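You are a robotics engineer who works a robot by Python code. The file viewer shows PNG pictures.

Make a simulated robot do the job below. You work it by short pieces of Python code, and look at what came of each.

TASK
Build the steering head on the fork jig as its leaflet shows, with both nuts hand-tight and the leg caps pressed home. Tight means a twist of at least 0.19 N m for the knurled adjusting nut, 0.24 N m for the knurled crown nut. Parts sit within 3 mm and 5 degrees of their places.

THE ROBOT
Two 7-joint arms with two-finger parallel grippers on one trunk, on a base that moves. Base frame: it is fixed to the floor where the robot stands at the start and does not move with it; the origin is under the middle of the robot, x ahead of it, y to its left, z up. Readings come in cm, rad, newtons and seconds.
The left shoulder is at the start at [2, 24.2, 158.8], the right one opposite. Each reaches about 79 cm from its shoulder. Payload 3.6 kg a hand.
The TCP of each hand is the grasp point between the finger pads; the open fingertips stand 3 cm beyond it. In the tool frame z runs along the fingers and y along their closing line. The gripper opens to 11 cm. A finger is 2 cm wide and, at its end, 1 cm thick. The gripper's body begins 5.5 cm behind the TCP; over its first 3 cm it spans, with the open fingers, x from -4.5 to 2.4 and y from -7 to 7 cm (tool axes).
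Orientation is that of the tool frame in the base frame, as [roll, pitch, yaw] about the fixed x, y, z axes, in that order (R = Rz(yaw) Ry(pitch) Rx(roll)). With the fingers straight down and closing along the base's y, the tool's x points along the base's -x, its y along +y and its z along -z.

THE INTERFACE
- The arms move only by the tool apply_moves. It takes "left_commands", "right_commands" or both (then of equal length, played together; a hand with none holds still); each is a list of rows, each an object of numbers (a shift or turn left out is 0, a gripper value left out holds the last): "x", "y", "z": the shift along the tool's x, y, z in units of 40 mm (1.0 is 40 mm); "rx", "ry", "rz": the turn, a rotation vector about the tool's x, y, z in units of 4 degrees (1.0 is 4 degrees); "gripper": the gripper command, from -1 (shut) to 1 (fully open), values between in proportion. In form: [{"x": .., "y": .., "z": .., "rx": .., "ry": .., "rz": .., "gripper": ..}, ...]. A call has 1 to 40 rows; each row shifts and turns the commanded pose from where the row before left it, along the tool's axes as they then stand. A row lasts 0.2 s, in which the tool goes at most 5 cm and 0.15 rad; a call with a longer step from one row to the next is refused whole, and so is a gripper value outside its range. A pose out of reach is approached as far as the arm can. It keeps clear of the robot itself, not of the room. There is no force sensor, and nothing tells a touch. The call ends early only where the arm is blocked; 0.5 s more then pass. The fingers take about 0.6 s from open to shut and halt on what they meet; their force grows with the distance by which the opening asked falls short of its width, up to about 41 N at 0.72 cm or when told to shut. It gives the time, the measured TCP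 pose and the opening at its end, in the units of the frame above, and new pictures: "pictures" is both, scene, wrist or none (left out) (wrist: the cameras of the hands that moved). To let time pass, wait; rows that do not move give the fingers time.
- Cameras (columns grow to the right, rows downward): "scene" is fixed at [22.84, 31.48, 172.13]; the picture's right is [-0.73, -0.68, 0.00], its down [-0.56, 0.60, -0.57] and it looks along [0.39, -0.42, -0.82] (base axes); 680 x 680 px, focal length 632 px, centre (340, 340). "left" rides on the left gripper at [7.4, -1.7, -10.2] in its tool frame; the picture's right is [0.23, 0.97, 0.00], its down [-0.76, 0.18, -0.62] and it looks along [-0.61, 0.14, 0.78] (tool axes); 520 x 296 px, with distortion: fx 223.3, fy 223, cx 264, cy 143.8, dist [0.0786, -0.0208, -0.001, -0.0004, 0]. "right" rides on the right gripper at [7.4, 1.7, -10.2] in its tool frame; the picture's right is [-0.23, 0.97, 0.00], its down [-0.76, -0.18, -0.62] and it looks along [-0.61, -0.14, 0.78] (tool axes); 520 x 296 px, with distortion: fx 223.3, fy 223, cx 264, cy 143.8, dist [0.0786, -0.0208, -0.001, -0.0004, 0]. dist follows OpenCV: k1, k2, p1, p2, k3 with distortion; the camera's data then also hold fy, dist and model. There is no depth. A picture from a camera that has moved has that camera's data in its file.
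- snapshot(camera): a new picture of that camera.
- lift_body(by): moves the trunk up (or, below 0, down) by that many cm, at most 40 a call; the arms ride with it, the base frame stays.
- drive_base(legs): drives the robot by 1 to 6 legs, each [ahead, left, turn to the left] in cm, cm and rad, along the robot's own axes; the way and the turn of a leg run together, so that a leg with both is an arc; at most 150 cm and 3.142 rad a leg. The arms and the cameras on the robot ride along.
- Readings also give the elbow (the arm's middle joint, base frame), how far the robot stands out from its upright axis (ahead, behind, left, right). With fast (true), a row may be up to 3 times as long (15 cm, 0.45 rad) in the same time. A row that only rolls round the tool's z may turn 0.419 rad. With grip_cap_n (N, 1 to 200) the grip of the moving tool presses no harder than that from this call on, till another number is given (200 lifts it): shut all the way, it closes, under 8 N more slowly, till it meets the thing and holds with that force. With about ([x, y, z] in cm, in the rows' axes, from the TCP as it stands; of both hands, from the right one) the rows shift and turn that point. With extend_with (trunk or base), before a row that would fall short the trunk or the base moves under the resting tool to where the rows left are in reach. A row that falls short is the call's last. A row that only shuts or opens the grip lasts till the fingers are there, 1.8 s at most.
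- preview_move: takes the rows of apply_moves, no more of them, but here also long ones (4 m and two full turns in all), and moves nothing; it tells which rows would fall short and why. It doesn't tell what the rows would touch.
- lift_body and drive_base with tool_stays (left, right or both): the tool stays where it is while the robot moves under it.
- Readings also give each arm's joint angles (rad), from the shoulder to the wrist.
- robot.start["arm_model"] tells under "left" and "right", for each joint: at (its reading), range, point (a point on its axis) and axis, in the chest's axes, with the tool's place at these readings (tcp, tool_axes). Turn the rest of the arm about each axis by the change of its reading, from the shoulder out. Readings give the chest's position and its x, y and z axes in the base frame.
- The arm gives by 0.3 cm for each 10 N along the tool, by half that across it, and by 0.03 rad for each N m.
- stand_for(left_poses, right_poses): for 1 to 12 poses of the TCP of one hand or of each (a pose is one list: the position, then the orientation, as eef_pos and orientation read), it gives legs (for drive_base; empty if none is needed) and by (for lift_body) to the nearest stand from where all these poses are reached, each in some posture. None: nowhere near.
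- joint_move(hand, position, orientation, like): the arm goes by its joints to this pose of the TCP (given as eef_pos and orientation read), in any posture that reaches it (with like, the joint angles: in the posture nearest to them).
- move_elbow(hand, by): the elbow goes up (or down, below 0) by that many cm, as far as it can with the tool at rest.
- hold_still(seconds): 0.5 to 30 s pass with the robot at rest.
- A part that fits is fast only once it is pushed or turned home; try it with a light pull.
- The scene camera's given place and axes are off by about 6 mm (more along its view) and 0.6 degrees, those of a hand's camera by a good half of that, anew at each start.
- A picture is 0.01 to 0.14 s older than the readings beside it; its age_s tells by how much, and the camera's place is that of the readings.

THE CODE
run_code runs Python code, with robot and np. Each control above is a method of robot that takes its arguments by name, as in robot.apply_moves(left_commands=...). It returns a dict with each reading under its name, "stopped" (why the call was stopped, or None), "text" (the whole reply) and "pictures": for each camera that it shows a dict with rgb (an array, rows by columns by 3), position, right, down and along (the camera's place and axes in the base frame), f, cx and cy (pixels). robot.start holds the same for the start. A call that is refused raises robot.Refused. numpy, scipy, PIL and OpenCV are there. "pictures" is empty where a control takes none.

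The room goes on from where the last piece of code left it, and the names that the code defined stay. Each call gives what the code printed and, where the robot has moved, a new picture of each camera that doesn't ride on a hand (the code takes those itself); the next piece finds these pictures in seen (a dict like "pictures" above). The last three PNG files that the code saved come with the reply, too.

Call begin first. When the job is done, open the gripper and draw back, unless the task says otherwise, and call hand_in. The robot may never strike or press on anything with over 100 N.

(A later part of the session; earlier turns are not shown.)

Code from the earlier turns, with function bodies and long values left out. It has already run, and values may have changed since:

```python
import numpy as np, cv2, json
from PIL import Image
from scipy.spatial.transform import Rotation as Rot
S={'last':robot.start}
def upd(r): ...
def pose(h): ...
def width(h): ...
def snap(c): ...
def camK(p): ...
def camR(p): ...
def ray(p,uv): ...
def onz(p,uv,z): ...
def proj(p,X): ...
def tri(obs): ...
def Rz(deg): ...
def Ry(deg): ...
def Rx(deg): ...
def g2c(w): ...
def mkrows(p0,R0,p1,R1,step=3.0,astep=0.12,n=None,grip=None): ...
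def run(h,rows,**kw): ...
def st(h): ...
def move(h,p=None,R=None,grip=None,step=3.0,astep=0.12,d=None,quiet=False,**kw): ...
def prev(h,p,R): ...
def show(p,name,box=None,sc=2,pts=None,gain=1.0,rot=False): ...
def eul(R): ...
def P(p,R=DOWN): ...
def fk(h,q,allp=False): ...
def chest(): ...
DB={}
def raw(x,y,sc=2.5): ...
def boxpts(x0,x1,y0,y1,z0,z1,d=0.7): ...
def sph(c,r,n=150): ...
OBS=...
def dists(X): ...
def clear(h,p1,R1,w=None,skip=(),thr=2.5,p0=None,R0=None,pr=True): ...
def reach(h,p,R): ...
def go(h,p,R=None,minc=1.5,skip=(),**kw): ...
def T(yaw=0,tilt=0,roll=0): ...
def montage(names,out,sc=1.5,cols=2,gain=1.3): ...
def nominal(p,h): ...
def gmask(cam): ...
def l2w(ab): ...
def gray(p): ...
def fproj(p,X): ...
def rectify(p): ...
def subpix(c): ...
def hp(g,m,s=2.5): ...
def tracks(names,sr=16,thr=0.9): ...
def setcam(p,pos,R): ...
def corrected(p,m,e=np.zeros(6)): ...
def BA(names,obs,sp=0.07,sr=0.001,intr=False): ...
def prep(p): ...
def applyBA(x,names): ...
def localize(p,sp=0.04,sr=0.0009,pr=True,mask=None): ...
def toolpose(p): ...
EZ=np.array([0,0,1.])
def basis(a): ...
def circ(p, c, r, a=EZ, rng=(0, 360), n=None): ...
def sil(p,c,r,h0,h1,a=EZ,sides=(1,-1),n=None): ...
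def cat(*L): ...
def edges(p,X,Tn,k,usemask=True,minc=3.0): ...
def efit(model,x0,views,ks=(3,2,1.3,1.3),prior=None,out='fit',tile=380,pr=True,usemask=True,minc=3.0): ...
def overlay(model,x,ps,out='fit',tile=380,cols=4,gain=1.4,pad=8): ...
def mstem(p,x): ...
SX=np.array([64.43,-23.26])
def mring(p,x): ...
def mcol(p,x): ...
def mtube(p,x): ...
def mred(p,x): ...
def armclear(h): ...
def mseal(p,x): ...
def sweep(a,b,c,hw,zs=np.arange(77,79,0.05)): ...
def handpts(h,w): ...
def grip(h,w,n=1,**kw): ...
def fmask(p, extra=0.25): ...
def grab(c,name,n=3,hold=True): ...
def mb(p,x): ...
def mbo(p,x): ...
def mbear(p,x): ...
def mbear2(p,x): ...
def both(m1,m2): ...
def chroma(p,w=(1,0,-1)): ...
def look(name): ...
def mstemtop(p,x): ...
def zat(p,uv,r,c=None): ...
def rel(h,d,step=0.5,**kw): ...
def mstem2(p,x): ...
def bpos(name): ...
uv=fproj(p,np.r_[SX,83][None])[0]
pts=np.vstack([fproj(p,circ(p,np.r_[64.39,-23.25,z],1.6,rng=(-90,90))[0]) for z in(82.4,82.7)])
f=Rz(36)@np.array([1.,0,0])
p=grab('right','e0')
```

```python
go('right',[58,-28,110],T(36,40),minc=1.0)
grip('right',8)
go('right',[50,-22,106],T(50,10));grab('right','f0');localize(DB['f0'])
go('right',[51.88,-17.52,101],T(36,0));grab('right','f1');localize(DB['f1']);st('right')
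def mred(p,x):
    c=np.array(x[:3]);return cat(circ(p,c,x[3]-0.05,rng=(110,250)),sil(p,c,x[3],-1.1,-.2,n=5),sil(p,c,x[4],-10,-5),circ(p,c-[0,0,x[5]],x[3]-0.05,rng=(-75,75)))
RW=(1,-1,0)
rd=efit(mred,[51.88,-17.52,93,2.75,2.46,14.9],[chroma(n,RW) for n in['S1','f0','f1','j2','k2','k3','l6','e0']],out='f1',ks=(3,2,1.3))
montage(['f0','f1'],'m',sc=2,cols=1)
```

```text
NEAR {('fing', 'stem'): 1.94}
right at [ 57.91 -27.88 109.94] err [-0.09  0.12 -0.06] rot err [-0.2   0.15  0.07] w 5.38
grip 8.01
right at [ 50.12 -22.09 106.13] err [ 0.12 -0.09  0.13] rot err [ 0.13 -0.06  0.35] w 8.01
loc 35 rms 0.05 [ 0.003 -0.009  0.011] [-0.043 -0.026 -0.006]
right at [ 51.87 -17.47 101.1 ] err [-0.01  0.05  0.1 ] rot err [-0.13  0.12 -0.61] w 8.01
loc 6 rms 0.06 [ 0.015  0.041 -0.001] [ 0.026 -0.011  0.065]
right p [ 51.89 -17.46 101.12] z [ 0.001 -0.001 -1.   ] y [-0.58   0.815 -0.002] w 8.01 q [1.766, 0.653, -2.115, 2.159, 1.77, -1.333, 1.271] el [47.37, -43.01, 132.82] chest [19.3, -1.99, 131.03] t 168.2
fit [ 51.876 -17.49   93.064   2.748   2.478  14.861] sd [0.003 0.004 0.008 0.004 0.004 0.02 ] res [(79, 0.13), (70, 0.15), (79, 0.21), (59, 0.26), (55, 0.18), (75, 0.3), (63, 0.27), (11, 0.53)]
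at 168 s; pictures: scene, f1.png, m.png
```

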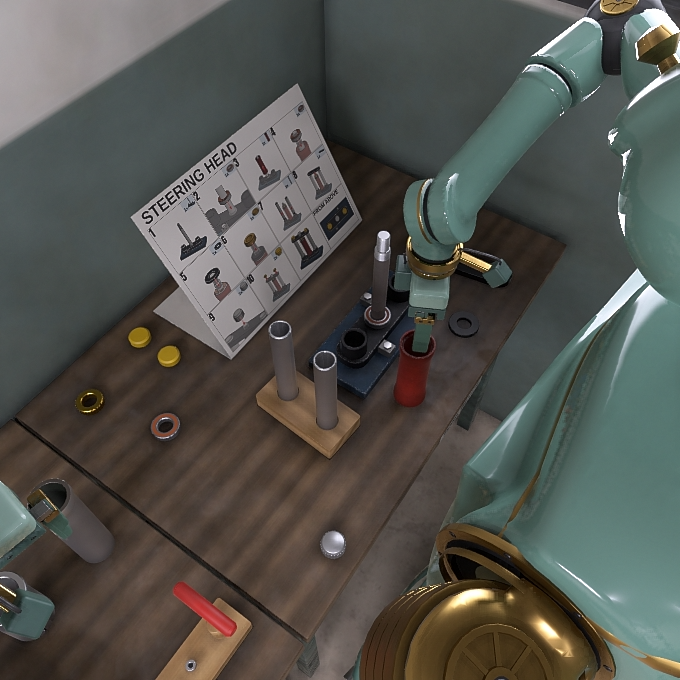

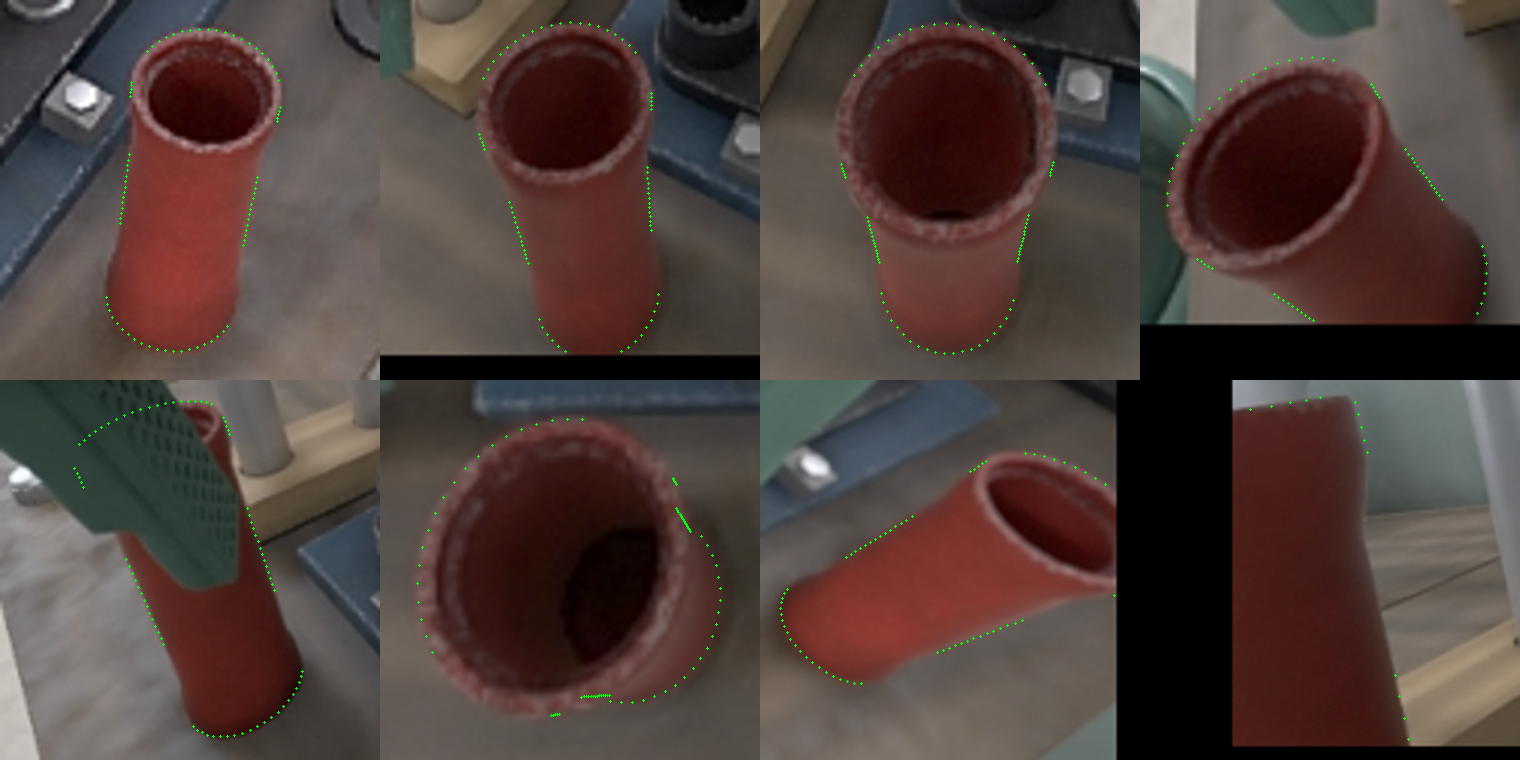

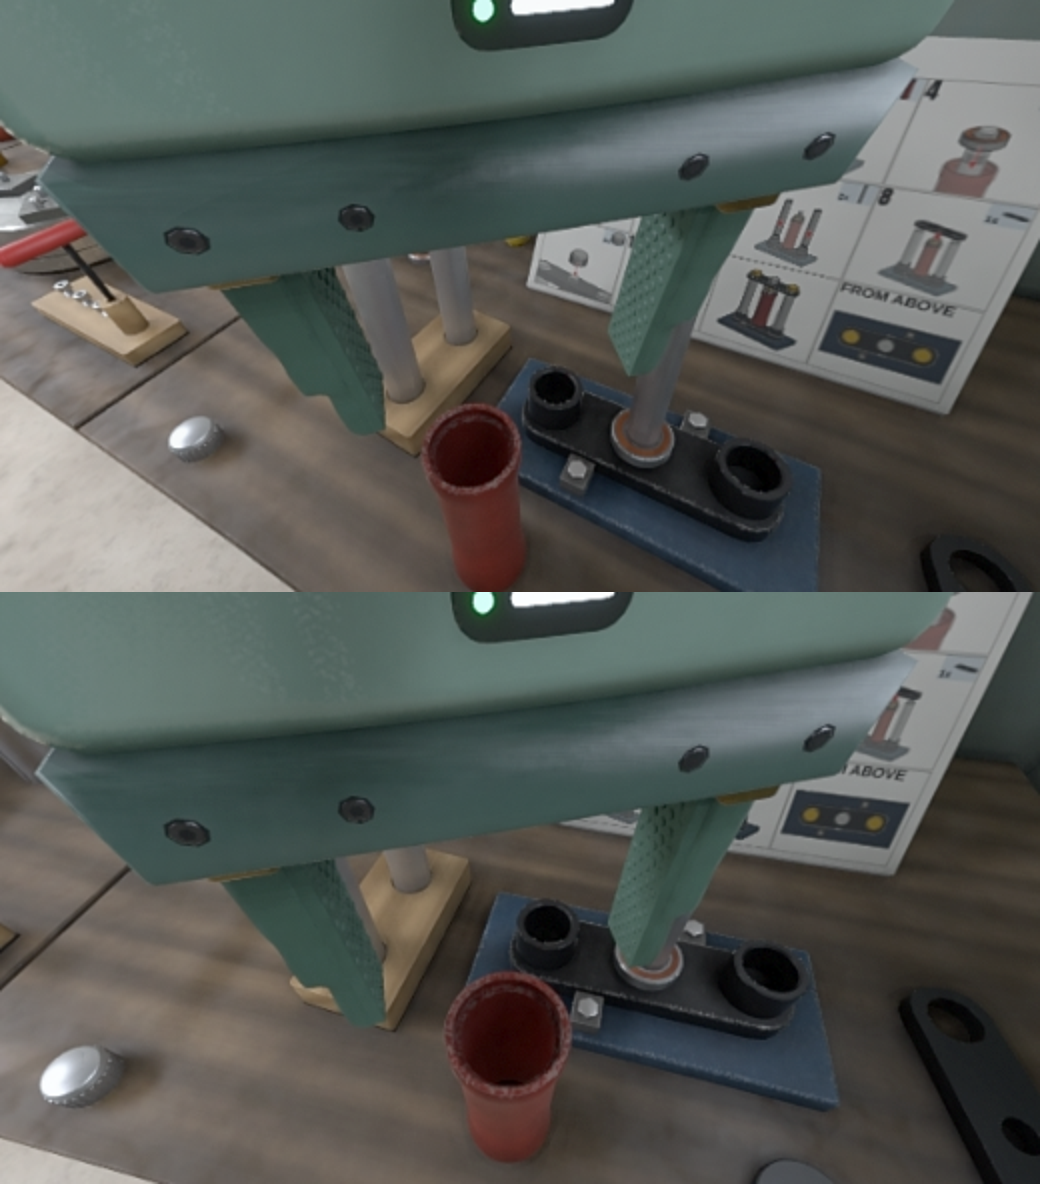

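```python
def est(h,name='t',loc=True):
    p=grab(h,name,n=2)
    if loc: localize(p,pr=False)
    return toolpose(p)
def corr(h,pt,Rt,est_=None,step=0.7,name='t',**kw):
    # relative move from the estimated true pose to the target
    tp,tR=est_ if est_ is not None else est(h,name)
    r=run(h,mkrows(tp,tR,np.array(pt,float),Rt,step,0.08),**kw)
    tp,tR=est(h,name);print(h,'est',tp,'err',tp-pt,'rot',np.degrees(Rot.from_matrix(tR@Rt.T).as_rotvec()).round(2),'w',width(h));return tp,tR
Rt=T(36,0)
e=corr('right',[51.88,-17.49,97],Rt,step=1.5)
e=corr('right',[51.88,-17.49,94.06],Rt,e)
grip('right',6.2);grip('right',0,grip_cap_n=38)
p=grab('right','f2');show(p,'r1',rot=True,sc=2.5,gain=1.5);
```

```text
right est [ 51.86  -17.575  96.997] err [-0.02  -0.085 -0.003] rot [-0.12  0.02  0.1 ] w 8.01
right est [ 52.001 -17.486  93.804] err [ 0.121  0.004 -0.256] rot [-0.19  0.02  0.05] w 8.01
grip 6.38
grip 5.41
at 174 s; pictures: scene, r1.png
```

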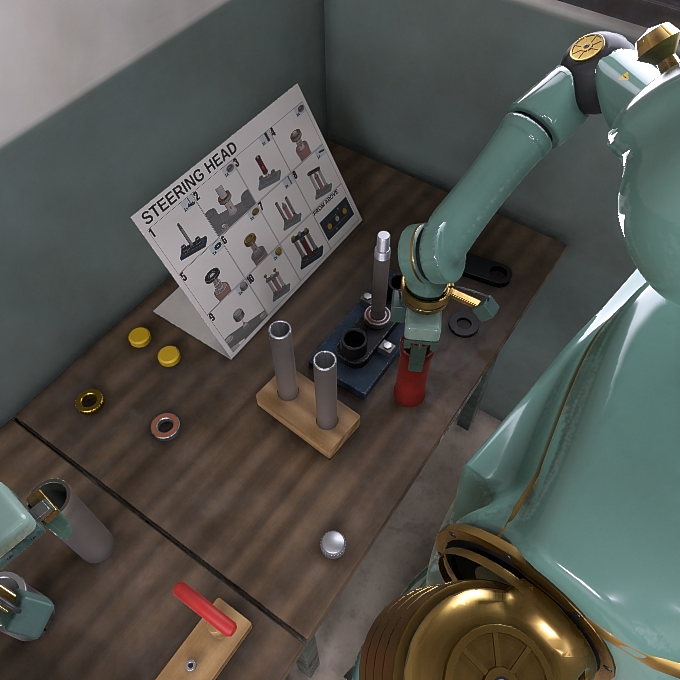

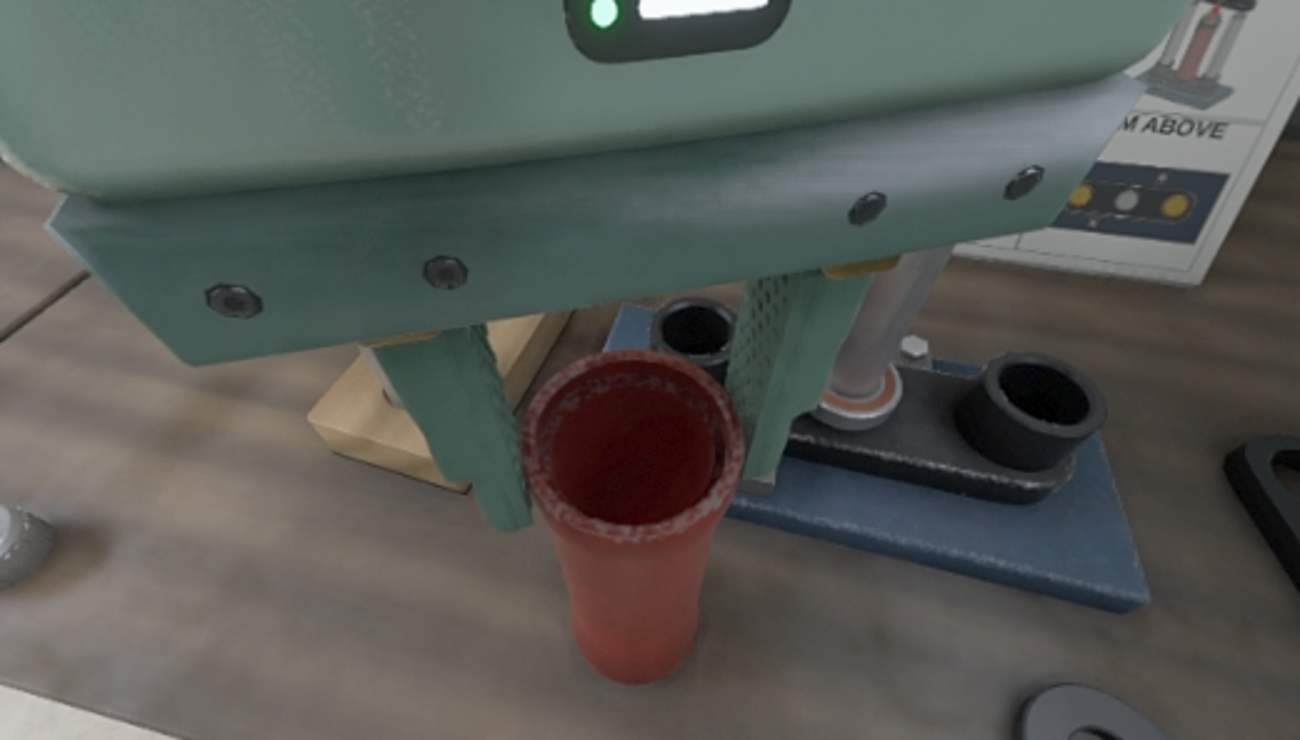

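```python
del OBS['red']
rel('right',[0,0,3],0.7);rel('right',[0,0,24.5],2.5);st('right')
def ax(x): 
    a=np.array([x[3],x[4],1.]);return a/np.linalg.norm(a)
def mredh(p,x):
    c=np.array(x[:3]);a=ax(x);L=[sil(p,c,2.478,-11,-4,a,n=20),circ(p,c-14.86*a,2.70,a,rng=(-75,75)),sil(p,c,2.748,-14.7,-13.9,a,n=4)]
    if p['cam']=='right': L.append(circ(p,c,2.70,a,rng=(125,235)))
    return cat(*L)
def tubefit(name,extra=[],out='f1'):
    p,s=look(name);tp,tR=toolpose(p);c0=tp+tR@HT[0];a=tR@HT[1]
    x=efit(mredh,np.r_[c0,a[:2]/a[2]],[chroma(p,RW),chroma(s,RW)]+extra,out=out,tile=600,ks=(4,2,1.3,1.3))
    print('top',x[:3],'bottom',x[:3]-15*ax(x),'in tool',tR.T@(x[:3]-tp),tR.T@ax(x));return x,tp,tR
HT=[np.array([0.1,0.05,0.75]),np.array([0,0,-1.])]
x,tp,tR=tubefit('g0')
```

```text
right moved [-0.22  0.07  2.93] asked [0 0 3] now [ 51.87 -17.41  96.76] drot [ 0.07 -0.09 -0.  ] w 5.41
right moved [ 0.07 -0.27 24.5 ] asked [ 0.   0.  24.5] now [ 51.94 -17.68 121.26] drot [ 0.07 -0.09  0.  ] w 5.41
right p [ 51.94 -17.68 121.26] z [ 0.003  0.    -1.   ] y [-0.59   0.808 -0.002] w 5.41 q [2.267, 0.719, -1.953, 2.18, 2.482, -1.632, 1.185] el [42.35, -44.64, 145.2] chest [19.38, -1.94, 130.95] t 178.5
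loc 14 rms 0.07 [-0.02   0.013 -0.009] [ 0.046  0.042 -0.017]
fit [ 51.78  -17.694 120.345  -0.022  -0.016] sd [0.012 0.013 0.015 0.001 0.001] res [(83, 0.23), (69, 0.2)]
top [ 51.78  -17.694 120.345] bottom [ 52.104 -17.458 105.35 ] in tool [0.095 0.041 0.926] [ 0.026  0.001 -1.   ]
at 179 s; pictures: scene, f1.png
```

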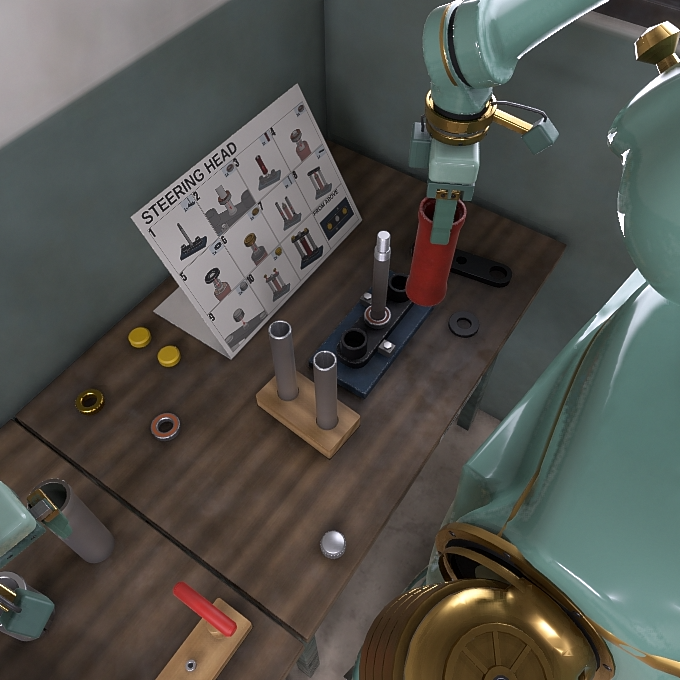

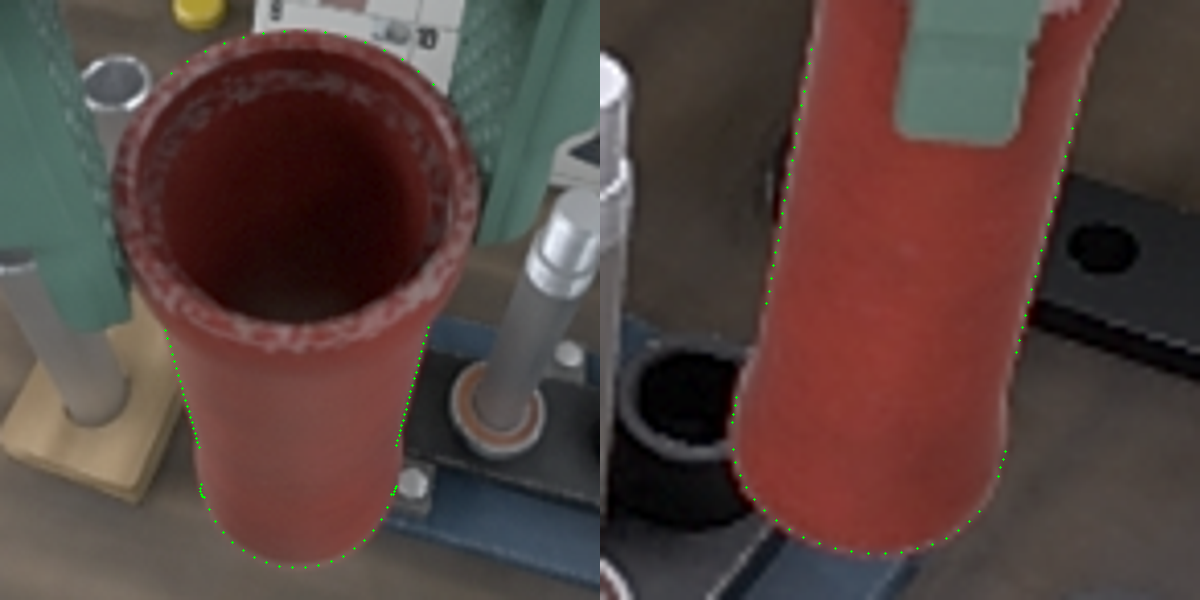

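```python
ims=[show(DB[n],None,(210,10,320,170),5,None,1.5,True) for n in('f2','g0')];Image.fromarray(np.hstack(ims)).save('m.png')
for n in('f2','g0'):
    p=DB[n];tp,tR=toolpose(p);x=efit(mredh,np.r_[tp+tR@[0.1,0.05,0.8],0,0],[chroma(p,RW)],out=None,ks=(4,2,1.3,1.3));print(n,tR.T@(x[:3]-tp),tR.T@ax(x))
HT=[np.array([0.095,0.041,0.9]),np.array([0.022,0,-1.])]
def align(Rt,a_tool):
    # smallest turn of Rt that makes the held axis vertical
    a=Rt@a_tool;a=a/np.linalg.norm(a);v=np.cross(a,EZ);return Rot.from_rotvec(v/max(np.linalg.norm(v),1e-9)*np.arcsin(np.linalg.norm(v))).as_matrix()@Rt
Rt=align(T(36,0),HT[1])
e=corr('right',np.r_[SX,120.2]-Rt@HT[0],Rt,(tp,tR),step=2)
x,tp,tR=tubefit('g1')
```

```text
fit [ 51.877 -17.511  93.028  -0.004  -0.003] sd [0.022 0.013 0.024 0.002 0.001] res [(83, 0.14)]
f2 [0.161 0.065 0.797] [ 0.007 -0.001 -1.   ]
fit [ 51.685 -17.726 120.458  -0.027  -0.016] sd [0.024 0.014 0.025 0.002 0.001] res [(83, 0.18)]
g0 [0.19  0.071 0.813] [ 0.031  0.004 -1.   ]
right est [ 64.541 -23.198 120.965] err [-0.006  0.027 -0.133] rot [0.21 0.07 0.1 ] w 5.41
loc 16 rms 0.09 [-0.036  0.015  0.044] [ 0.033  0.025 -0.017]
fit [ 64.414 -23.209 120.04   -0.003  -0.004] sd [0.012 0.011 0.013 0.001 0.001] res [(84, 0.2), (69, 0.12)]
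top [ 64.414 -23.209 120.04 ] bottom [ 64.456 -23.153 105.04 ] in tool [0.086 0.065 0.928] [ 0.025  0.002 -1.   ]
at 182 s; pictures: scene, m.png, f1.png
```

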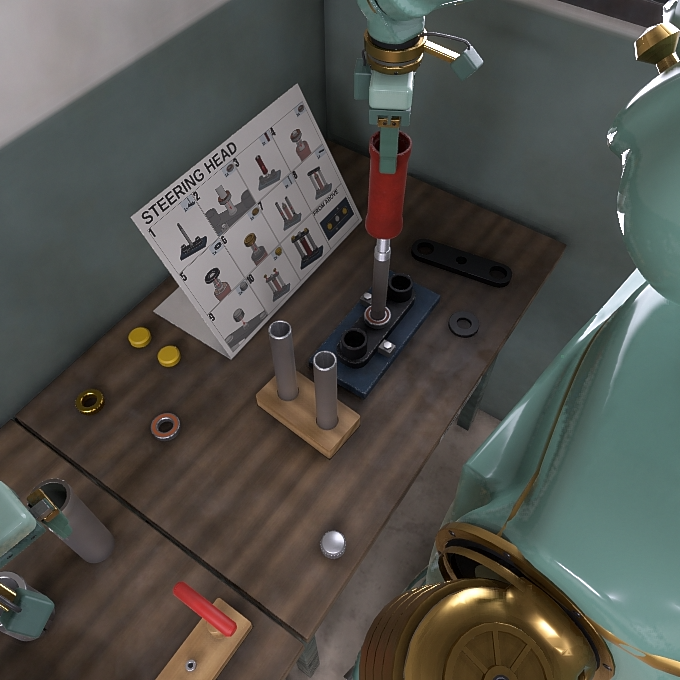

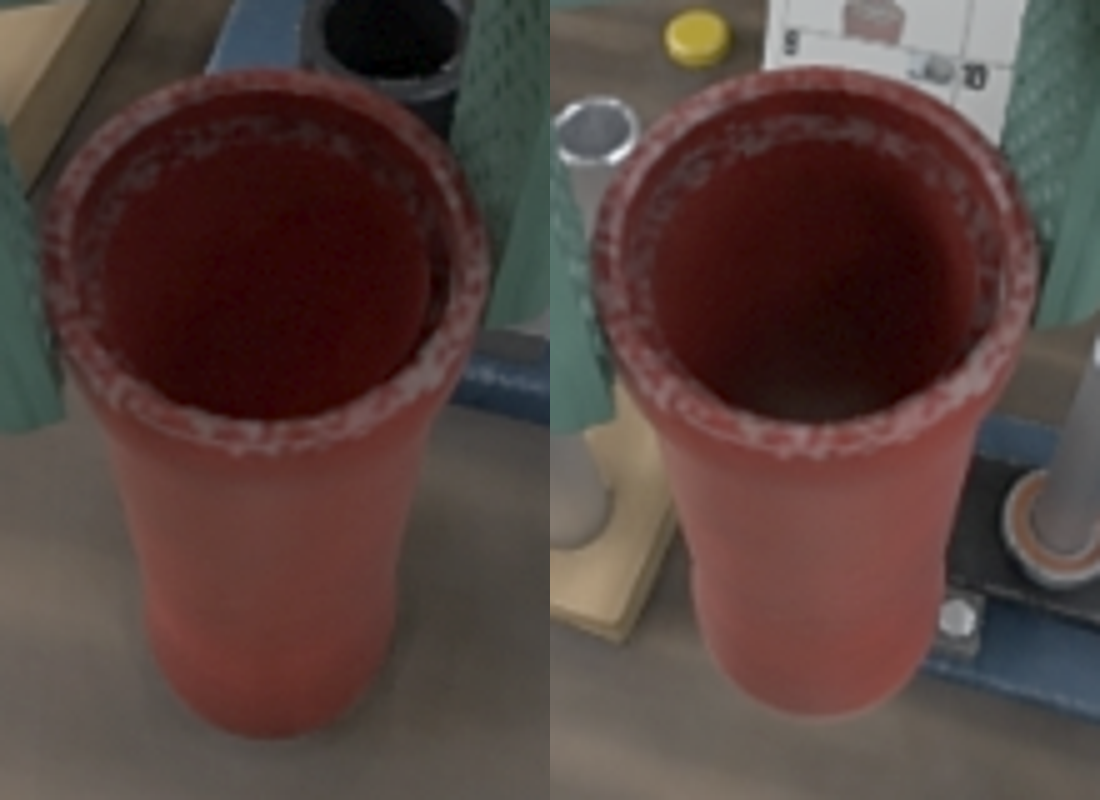

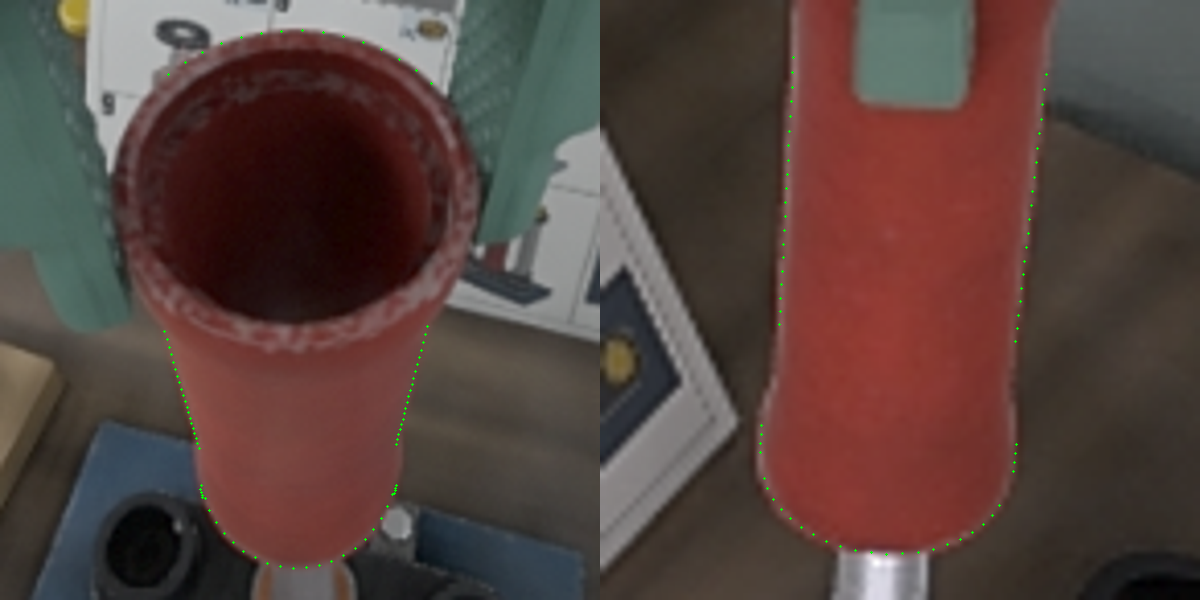

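```python
HT=[np.array([0.09,0.05,0.9]),np.array([0.025,0.001,-1.])]
rel('right',[-0.03,-0.08,-4],1.0);x,tp,tR=tubefit('g2',out=None)
rel('right',[0,0,-8],1.2);x,tp,tR=tubefit('g2',out=None)
b=x[:3]-15*ax(x)
rel('right',np.r_[[64.43,-23.26]-b[:2],84.7-b[2]],1.2);x,tp,tR=tubefit('g3')
```

```text
right moved [-0.04 -0.07 -3.68] asked [-0.03 -0.08 -4.  ] now [ 64.46 -23.29 117.22] drot [0. 0. 0.] w 5.41
loc 14 rms 0.09 [ 0.063  0.019 -0.009] [ 0.038 -0.056 -0.   ]
fit [ 64.449 -23.265 116.218  -0.002  -0.005] sd [0.013 0.012 0.014 0.001 0.001] res [(81, 0.22), (69, 0.17)]
top [ 64.449 -23.265 116.218] bottom [ 64.483 -23.189 101.218] in tool [0.08  0.057 0.917] [ 0.025  0.001 -1.   ]
right moved [ 0.09  0.28 -8.18] asked [ 0  0 -8] now [ 64.56 -23.01 109.03] drot [ 0.03 -0.05  0.11] w 5.41
loc 7 rms 0.05 [ 0.038 -0.004  0.016] [ 0.004 -0.05  -0.011]
fit [ 64.463 -23.059 108.229   0.     -0.003] sd [0.014 0.012 0.014 0.001 0.001] res [(83, 0.22), (69, 0.13)]
top [ 64.463 -23.059 108.229] bottom [ 64.463 -23.017  93.229] in tool [0.074 0.061 0.925] [ 0.022  0.001 -1.   ]
right moved [ 0.03 -0.41 -8.51] asked [-0.033 -0.243 -8.529] now [ 64.59 -23.42 100.57] drot [0. 0. 0.] w 5.41
loc 4 rms 0.05 [0.007 0.02  0.   ] [ 0.017 -0.005  0.02 ]
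fit [ 64.377 -23.457  99.739  -0.003  -0.004] sd [0.014 0.012 0.02  0.001 0.001] res [(75, 0.17), (69, 0.17)]
top [ 64.377 -23.457  99.739] bottom [ 64.417 -23.395  84.739] in tool [0.131 0.072 0.878] [ 0.025  0.002 -1.   ]
at 189 s; pictures: scene, f1.png
```

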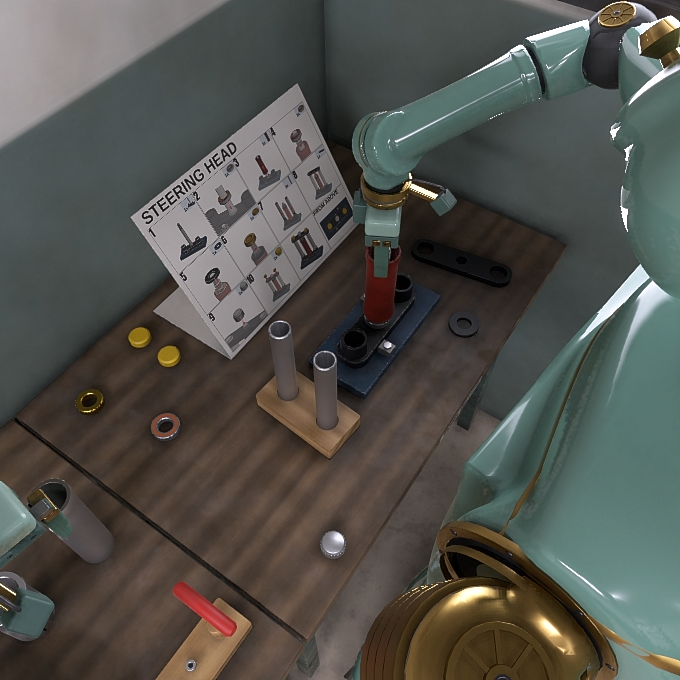

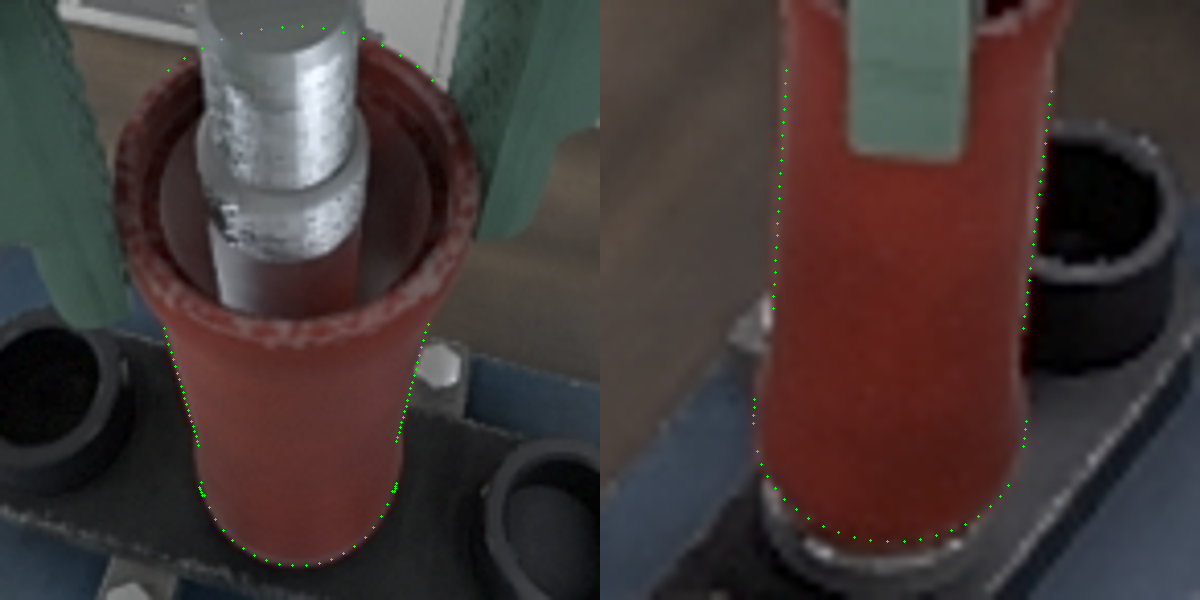

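```python
rel('right',[0.02,0.13,-0.7],0.25);x,tp,tR=tubefit('g4',out=None)
b=x[:3]-15*ax(x)
if np.hypot(*(b[:2]-[64.44,-23.27]))<0.1:
    for k in range(2):
        rel('right',[0,0,-0.5],0.2);x,tp,tR=tubefit('g5')
```

```text
right moved [ 0.08  0.18 -0.69] asked [ 0.02  0.13 -0.7 ] now [ 64.66 -23.22  99.91] drot [0. 0. 0.] w 5.41
loc 4 rms 0.03 [-0.003 -0.026  0.014] [-0.025 -0.009 -0.024]
fit [ 64.411 -23.341  99.1    -0.004  -0.004] sd [0.014 0.011 0.018 0.001 0.001] res [(75, 0.13), (69, 0.17)]
top [ 64.411 -23.341  99.1  ] bottom [ 64.474 -23.277  84.101] in tool [0.17  0.081 0.809] [ 0.027  0.002 -1.   ]
right moved [-0.05 -0.03 -0.52] asked [ 0.   0.  -0.5] now [ 64.62 -23.25  99.4 ] drot [0. 0. 0.] w 5.41
loc 4 rms 0.05 [ 0.015 -0.013  0.037] [-0.022 -0.043 -0.007]
fit [ 64.415 -23.368  98.605  -0.004  -0.005] sd [0.014 0.011 0.018 0.001 0.001] res [(76, 0.1), (69, 0.18)]
top [ 64.415 -23.368  98.605] bottom [ 64.479 -23.294  83.606] in tool [0.181 0.081 0.817] [ 0.027  0.002 -1.   ]
right moved [-0.07 -0.01 -0.65] asked [ 0.   0.  -0.5] now [ 64.55 -23.26  98.76] drot [0. 0. 0.] w 5.41
loc 4 rms 0.03 [0.004 0.003 0.001] [ 0.002 -0.004  0.005]
fit [ 64.37  -23.315  97.918  -0.005  -0.006] sd [0.016 0.012 0.029 0.002 0.001] res [(74, 0.14), (69, 0.15)]
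top [ 64.37  -23.315  97.918] bottom [ 64.44  -23.231  82.918] in tool [0.165 0.074 0.935] [ 0.027  0.002 -1.   ]
at 193 s; pictures: scene, f1.png
```

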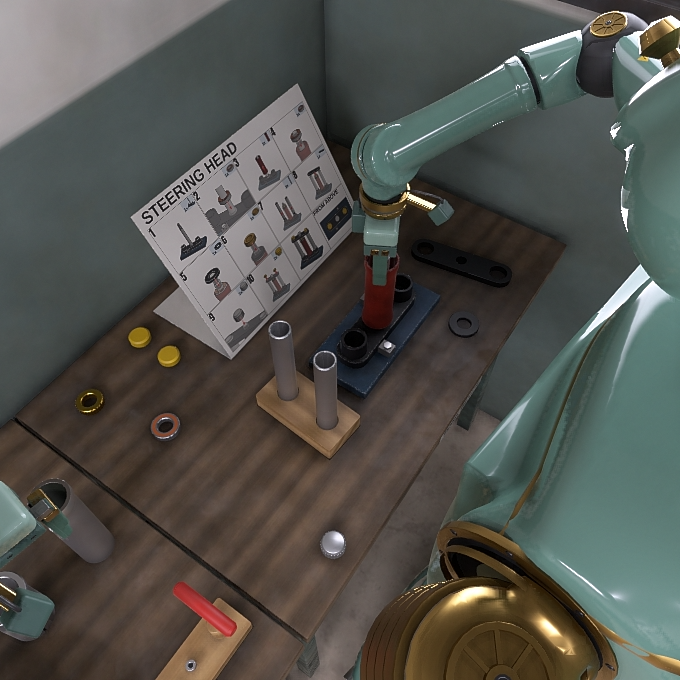

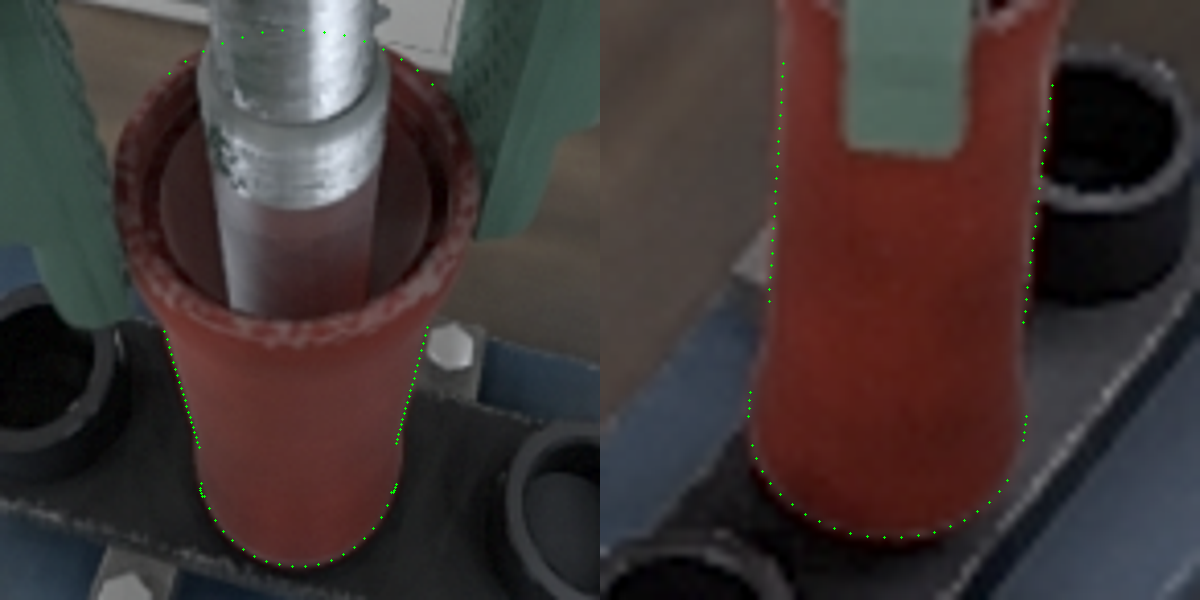

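```python
for k in range(2):
    rel('right',[0,0,-0.3],0.15);x,tp,tR=tubefit('g6');print('tool',tp)
```

```text
right moved [-0.04 -0.21  0.  ] asked [ 0.   0.  -0.3] now [ 64.51 -23.47  98.78] drot [0. 0. 0.] w 5.41
loc 4 rms 0.02 [ 0.003 -0.004  0.002] [-0.005 -0.005 -0.001]
fit [ 64.401 -23.409  97.845  -0.001  -0.006] sd [0.016 0.012 0.025 0.001 0.001] res [(74, 0.19), (69, 0.17)]
top [ 64.401 -23.409  97.845] bottom [ 64.413 -23.326  82.845] in tool [0.133 0.062 0.891] [ 0.023  0.    -1.   ]
tool [ 64.561 -23.374  98.733]
right moved [ 0.02  0.04 -0.01] asked [ 0.   0.  -0.3] now [ 64.52 -23.42  98.77] drot [-0.19  0.07 -0.05] w 5.41
loc 4 rms 0.03 [ 0.003  0.007 -0.004] [0.008 0.001 0.007]
fit [ 64.382 -23.328  97.831  -0.     -0.001] sd [0.016 0.013 0.023 0.001 0.001] res [(74, 0.22), (69, 0.17)]
top [ 64.382 -23.328  97.831] bottom [ 64.386 -23.318  82.831] in tool [0.101 0.064 0.917] [ 0.022  0.001 -1.   ]
tool [ 64.518 -23.309  98.745]
at 196 s; pictures: scene, f1.png
```

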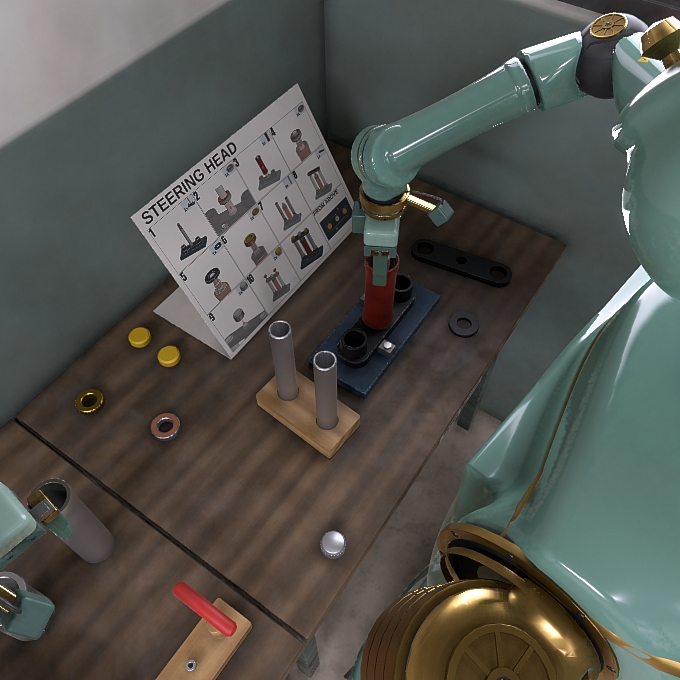

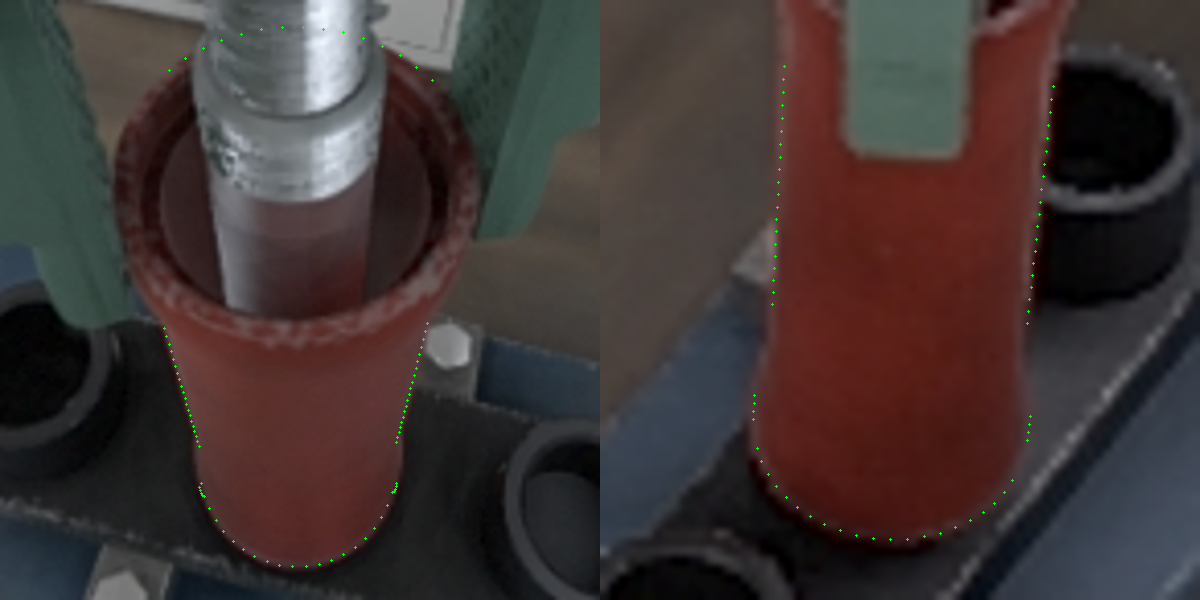

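```python
rel('right',[0,0,0.35],0.2)
grip('right',7.5)
rel('right',[0,0,9],1.5)
p,s=look('h0')
go('right',[60,-30,104],T(60,45),minc=1.0);p2,s2=look('h1')
def mredf(p,x):
    c=np.array(x[:3]);a=ax(x);L=[sil(p,c,2.478,-11,-4,a,n=20),circ(p,c-14.86*a,2.70,a,rng=(-75,75)),sil(p,c,2.748,-14.7,-13.9,a,n=4),sil(p,c,2.748,-1.1,-.2,a,n=4),circ(p,c,2.70,a,rng=(100,140)),circ(p,c,2.70,a,rng=(220,260))]
    return cat(*L)
x=efit(mredf,np.r_[SX,97.9,0,0],[chroma(q,RW) for q in(p,p2,s2)],out='f1',tile=520);print(x[:3]-15*ax(x))
show(p2,'r1',rot=True,sc=2.5,gain=1.4);
```

```text
right moved [ 0.11  0.2  -0.12] asked [0.   0.   0.35] now [ 64.63 -23.22  98.65] drot [-0.08  0.01  0.12] w 5.41
grip 7.49
right moved [ 0.03 -0.2   9.03] asked [0 0 9] now [ 64.57 -23.36 107.63] drot [0. 0. 0.] w 7.49
loc 16 rms 0.09 [ 0.018 -0.033  0.006] [-0.018 -0.02  -0.069]
NEAR {('fing', 'stem'): 2.15}
right at [ 60.04 -29.98 104.06] err [0.04 0.02 0.06] rot err [ 0.09 -0.26 -0.22] w 7.49
loc 63 rms 0.07 [-0.011  0.05  -0.003] [ 0.036 -0.007  0.028]
fit [ 64.445 -23.314  97.838   0.002   0.   ] sd [0.009 0.008 0.013 0.001 0.001] res [(82, 0.23), (41, 0.16), (87, 0.18)]
[ 64.414 -23.317  82.838]
at 202 s; pictures: scene, f1.png, r1.png
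```

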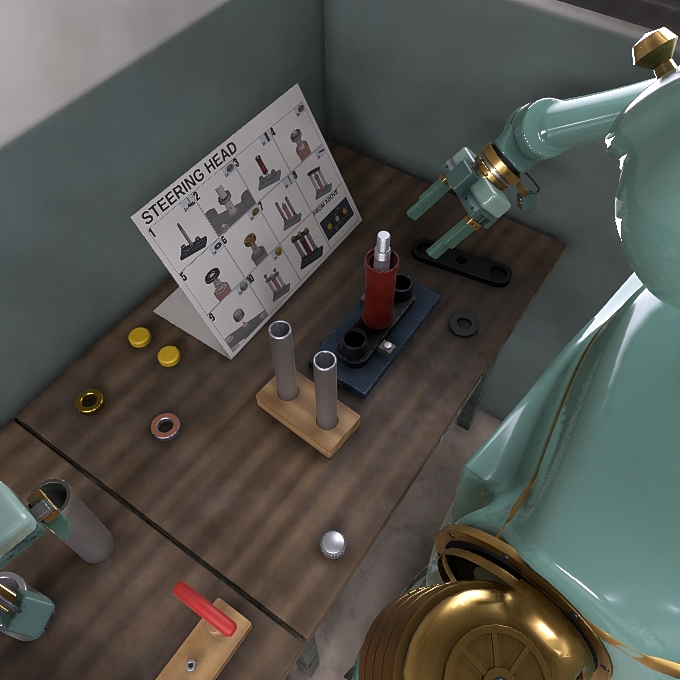

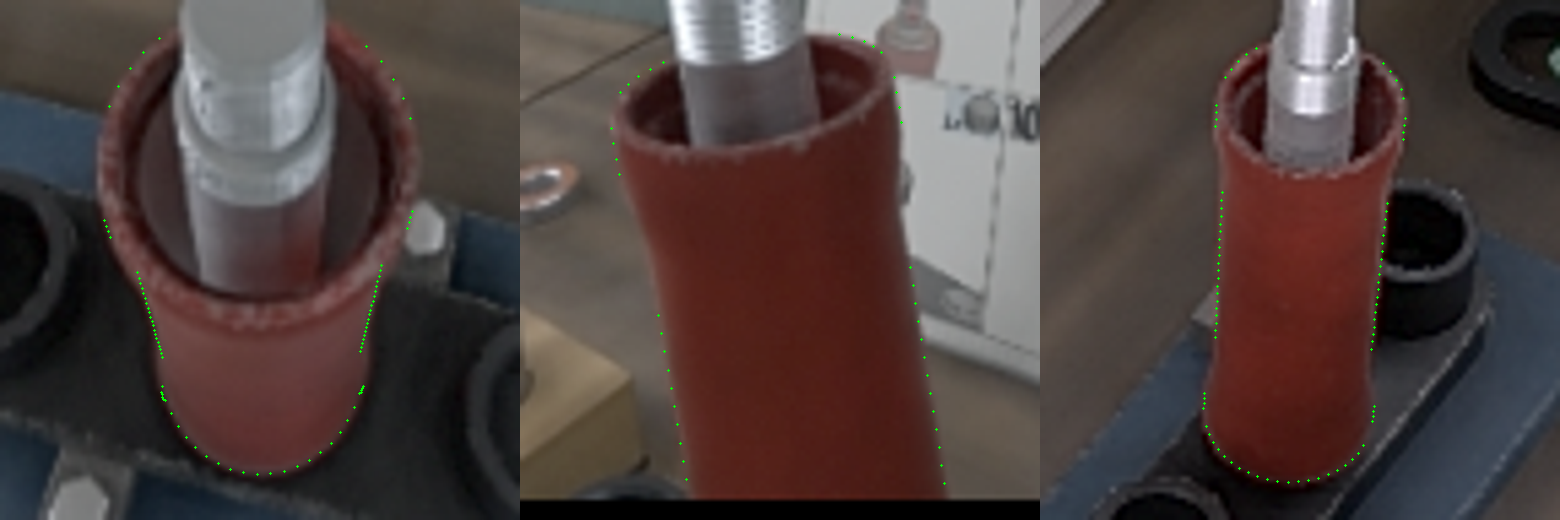

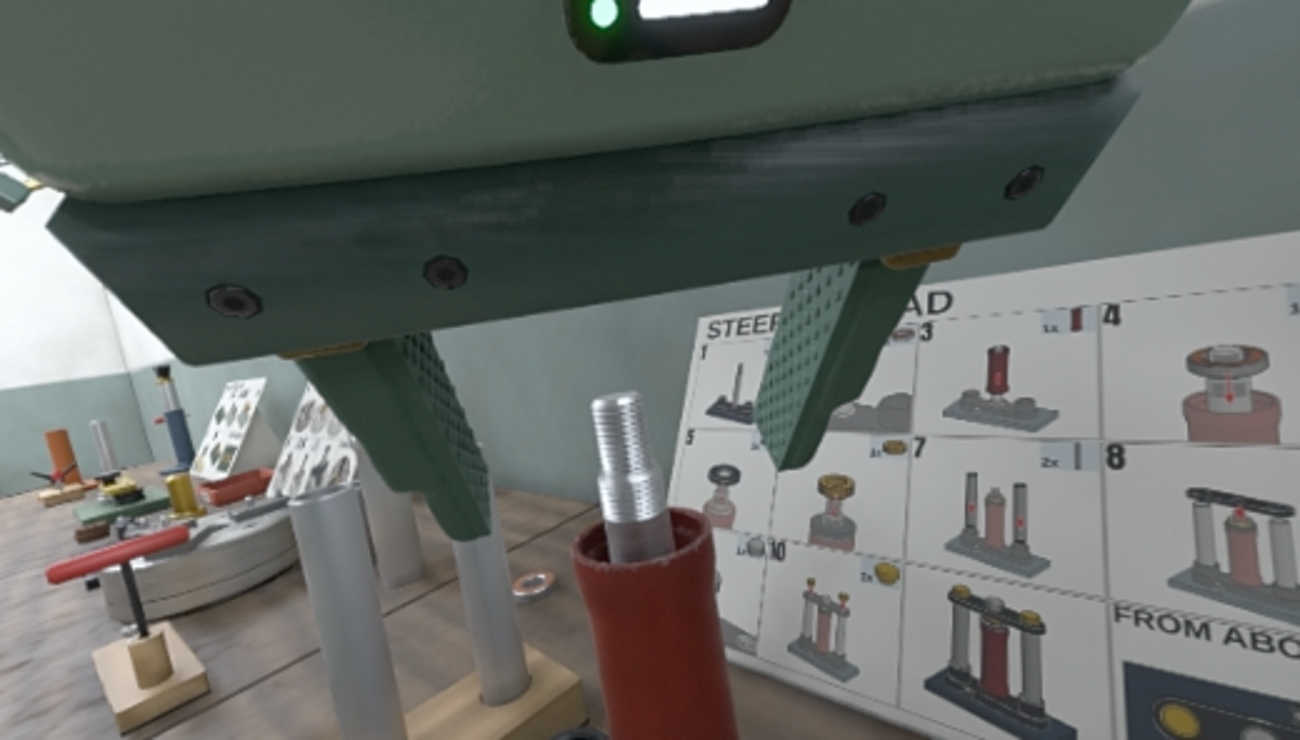

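```python
OBS['red']=('c',*SX,2.8,97.9)
go('right',[54,-30,113],T(45,35),minc=1.0)
go('right',[56,-22,115],T(20,15))
st('left');st('right');print(S['last']['robot x, y, heading'])
r=upd(robot.drive_base(legs=[[3.8,-4.3,0],[0,0,-0.555]]));print(r['text'])
```

```text
right at [ 54.19 -29.98 112.97] err [ 0.19  0.02 -0.03] rot err [-0.46  0.02 -0.2 ] w 7.49
right at [ 55.8  -22.07 115.15] err [-0.2  -0.07  0.15] rot err [0.12 0.09 0.01] w 7.49
left p [ 54.95  39.99 116.05] z [ 0.173  0.002 -0.985] y [0.    1.    0.003] w 10.99 q [1.864, 1.501, -1.7, 2.073, 2.117, -1.826, 1.145] el [26.12, 53.05, 132.49] chest [19.16, -2.0, 131.4] t 204.7
right p [ 55.8  -22.07 115.15] z [ 0.242  0.091 -0.966] y [-0.342  0.94   0.003] w 7.49 q [1.841, 0.988, -1.73, 2.292, 1.943, -1.621, 1.457] el [40.72, -50.8, 135.21] chest [19.16, -2.0, 131.4] t 204.7
[17.17, -1.66, -0.002]
time_s: 207.4
left_eef_pos: [75.29, 9.5, 116.02]
left_orientation: [3.141, 0.172, 2.587]
left_gripper_width: 10.99
left_joint angles: [1.864, 1.501, -1.7, 2.073, 2.117, -1.827, 1.145]
left_elbow: [57.74, 35.76, 132.26]
right_eef_pos: [43.44, -43.62, 115.34]
right_orientation: [3.139, 0.261, 2.935]
right_gripper_width: 7.49
right_joint angles: [1.841, 0.986, -1.728, 2.292, 1.944, -1.621, 1.457]
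right_elbow: [15.35, -59.98, 135.04]
trunk travel left (down, up): [-42.8, 33.5]
robot x, y, heading: [20.9, -6.52, -0.552]
stands out: [41.8, 31.3, 61.6, 55.1]
chest position: [22.67, -7.45, 131.47]
chest axes: [[0.8497, -0.5241, -0.0572], [0.525, 0.8511, -0.0003], [0.0489, -0.0297, 0.9984]]
at 207 s; pictures: scene
```

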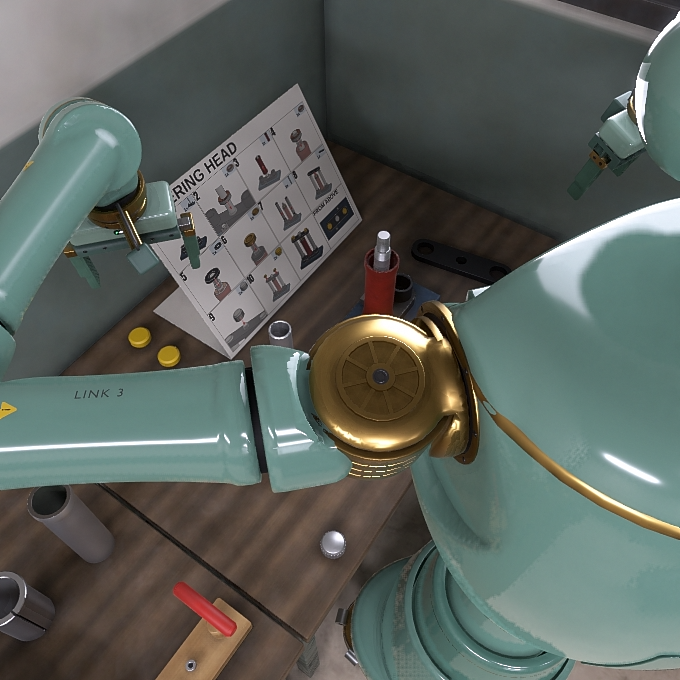

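```python
r=upd(robot.lift_body(by=-7));print(r['chest position'],r['stands out']);st('left');st('right')
grip('left',7)
RL=T(-20,0)
go('left',[77.03,15.0,97],RL);armclear('left');p=grab('left','m0');localize(p)
go('left',[77.03,15.0,86],RL);armclear('left');p=grab('left','m1');localize(p);st('left')
for n in('m0','m1'): xb=efit(mb,[77.03,15.0,79.25],[chroma(DB[n])],out='f1',tile=500)
show(p,'r1',rot=True,sc=2.5,gain=1.2);
```

```text
[24.01, -8.27, 124.47] [41.8, 31.3, 61.8, 55.3]
left p [ 75.31   9.53 109.1 ] z [ 0.147 -0.089 -0.985] y [0.526 0.851 0.002] w 10.99 q [1.309, 1.545, -1.079, 2.126, 2.131, -1.869, 1.171] el [57.7, 35.87, 124.36] chest [24.01, -8.27, 124.47] t 208.8
right p [ 43.23 -43.57 108.38] z [ 0.254 -0.048 -0.966] y [0.202 0.979 0.004] w 7.49 q [1.808, 1.011, -1.627, 2.351, 1.963, -1.7, 1.524] el [16.34, -61.04, 126.76] chest [24.01, -8.27, 124.47] t 208.8
grip 6.98
left at [77.1  14.84 96.97] err [ 0.07 -0.16 -0.03] rot err [0.06 0.1  0.08] w 6.98
arm left {}
loc 7 rms 0.14 [-0.027  0.001 -0.016] [ 0.013  0.026 -0.024]
left at [76.88 15.17 85.85] err [-0.15  0.17 -0.15] rot err [ 0.09 -0.03  0.08] w 6.98
arm left {}
loc: too few 0
left p [76.9  15.16 85.88] z [ 0.001  0.001 -1.   ] y [0.341 0.94  0.002] w 6.98 q [0.902, 1.396, -1.33, 1.737, 1.695, -1.278, 0.942] el [59.75, 33.59, 118.88] chest [24.13, -8.23, 124.38] t 213.2
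fit [76.948 15.055 79.337] sd [0.016 0.006 0.057] res [(102, 0.08)]
fit [76.953 15.086 79.297] sd [0.012 0.004 0.026] res [(102, 0.09)]
at 213 s; pictures: scene, f1.png, r1.png
```

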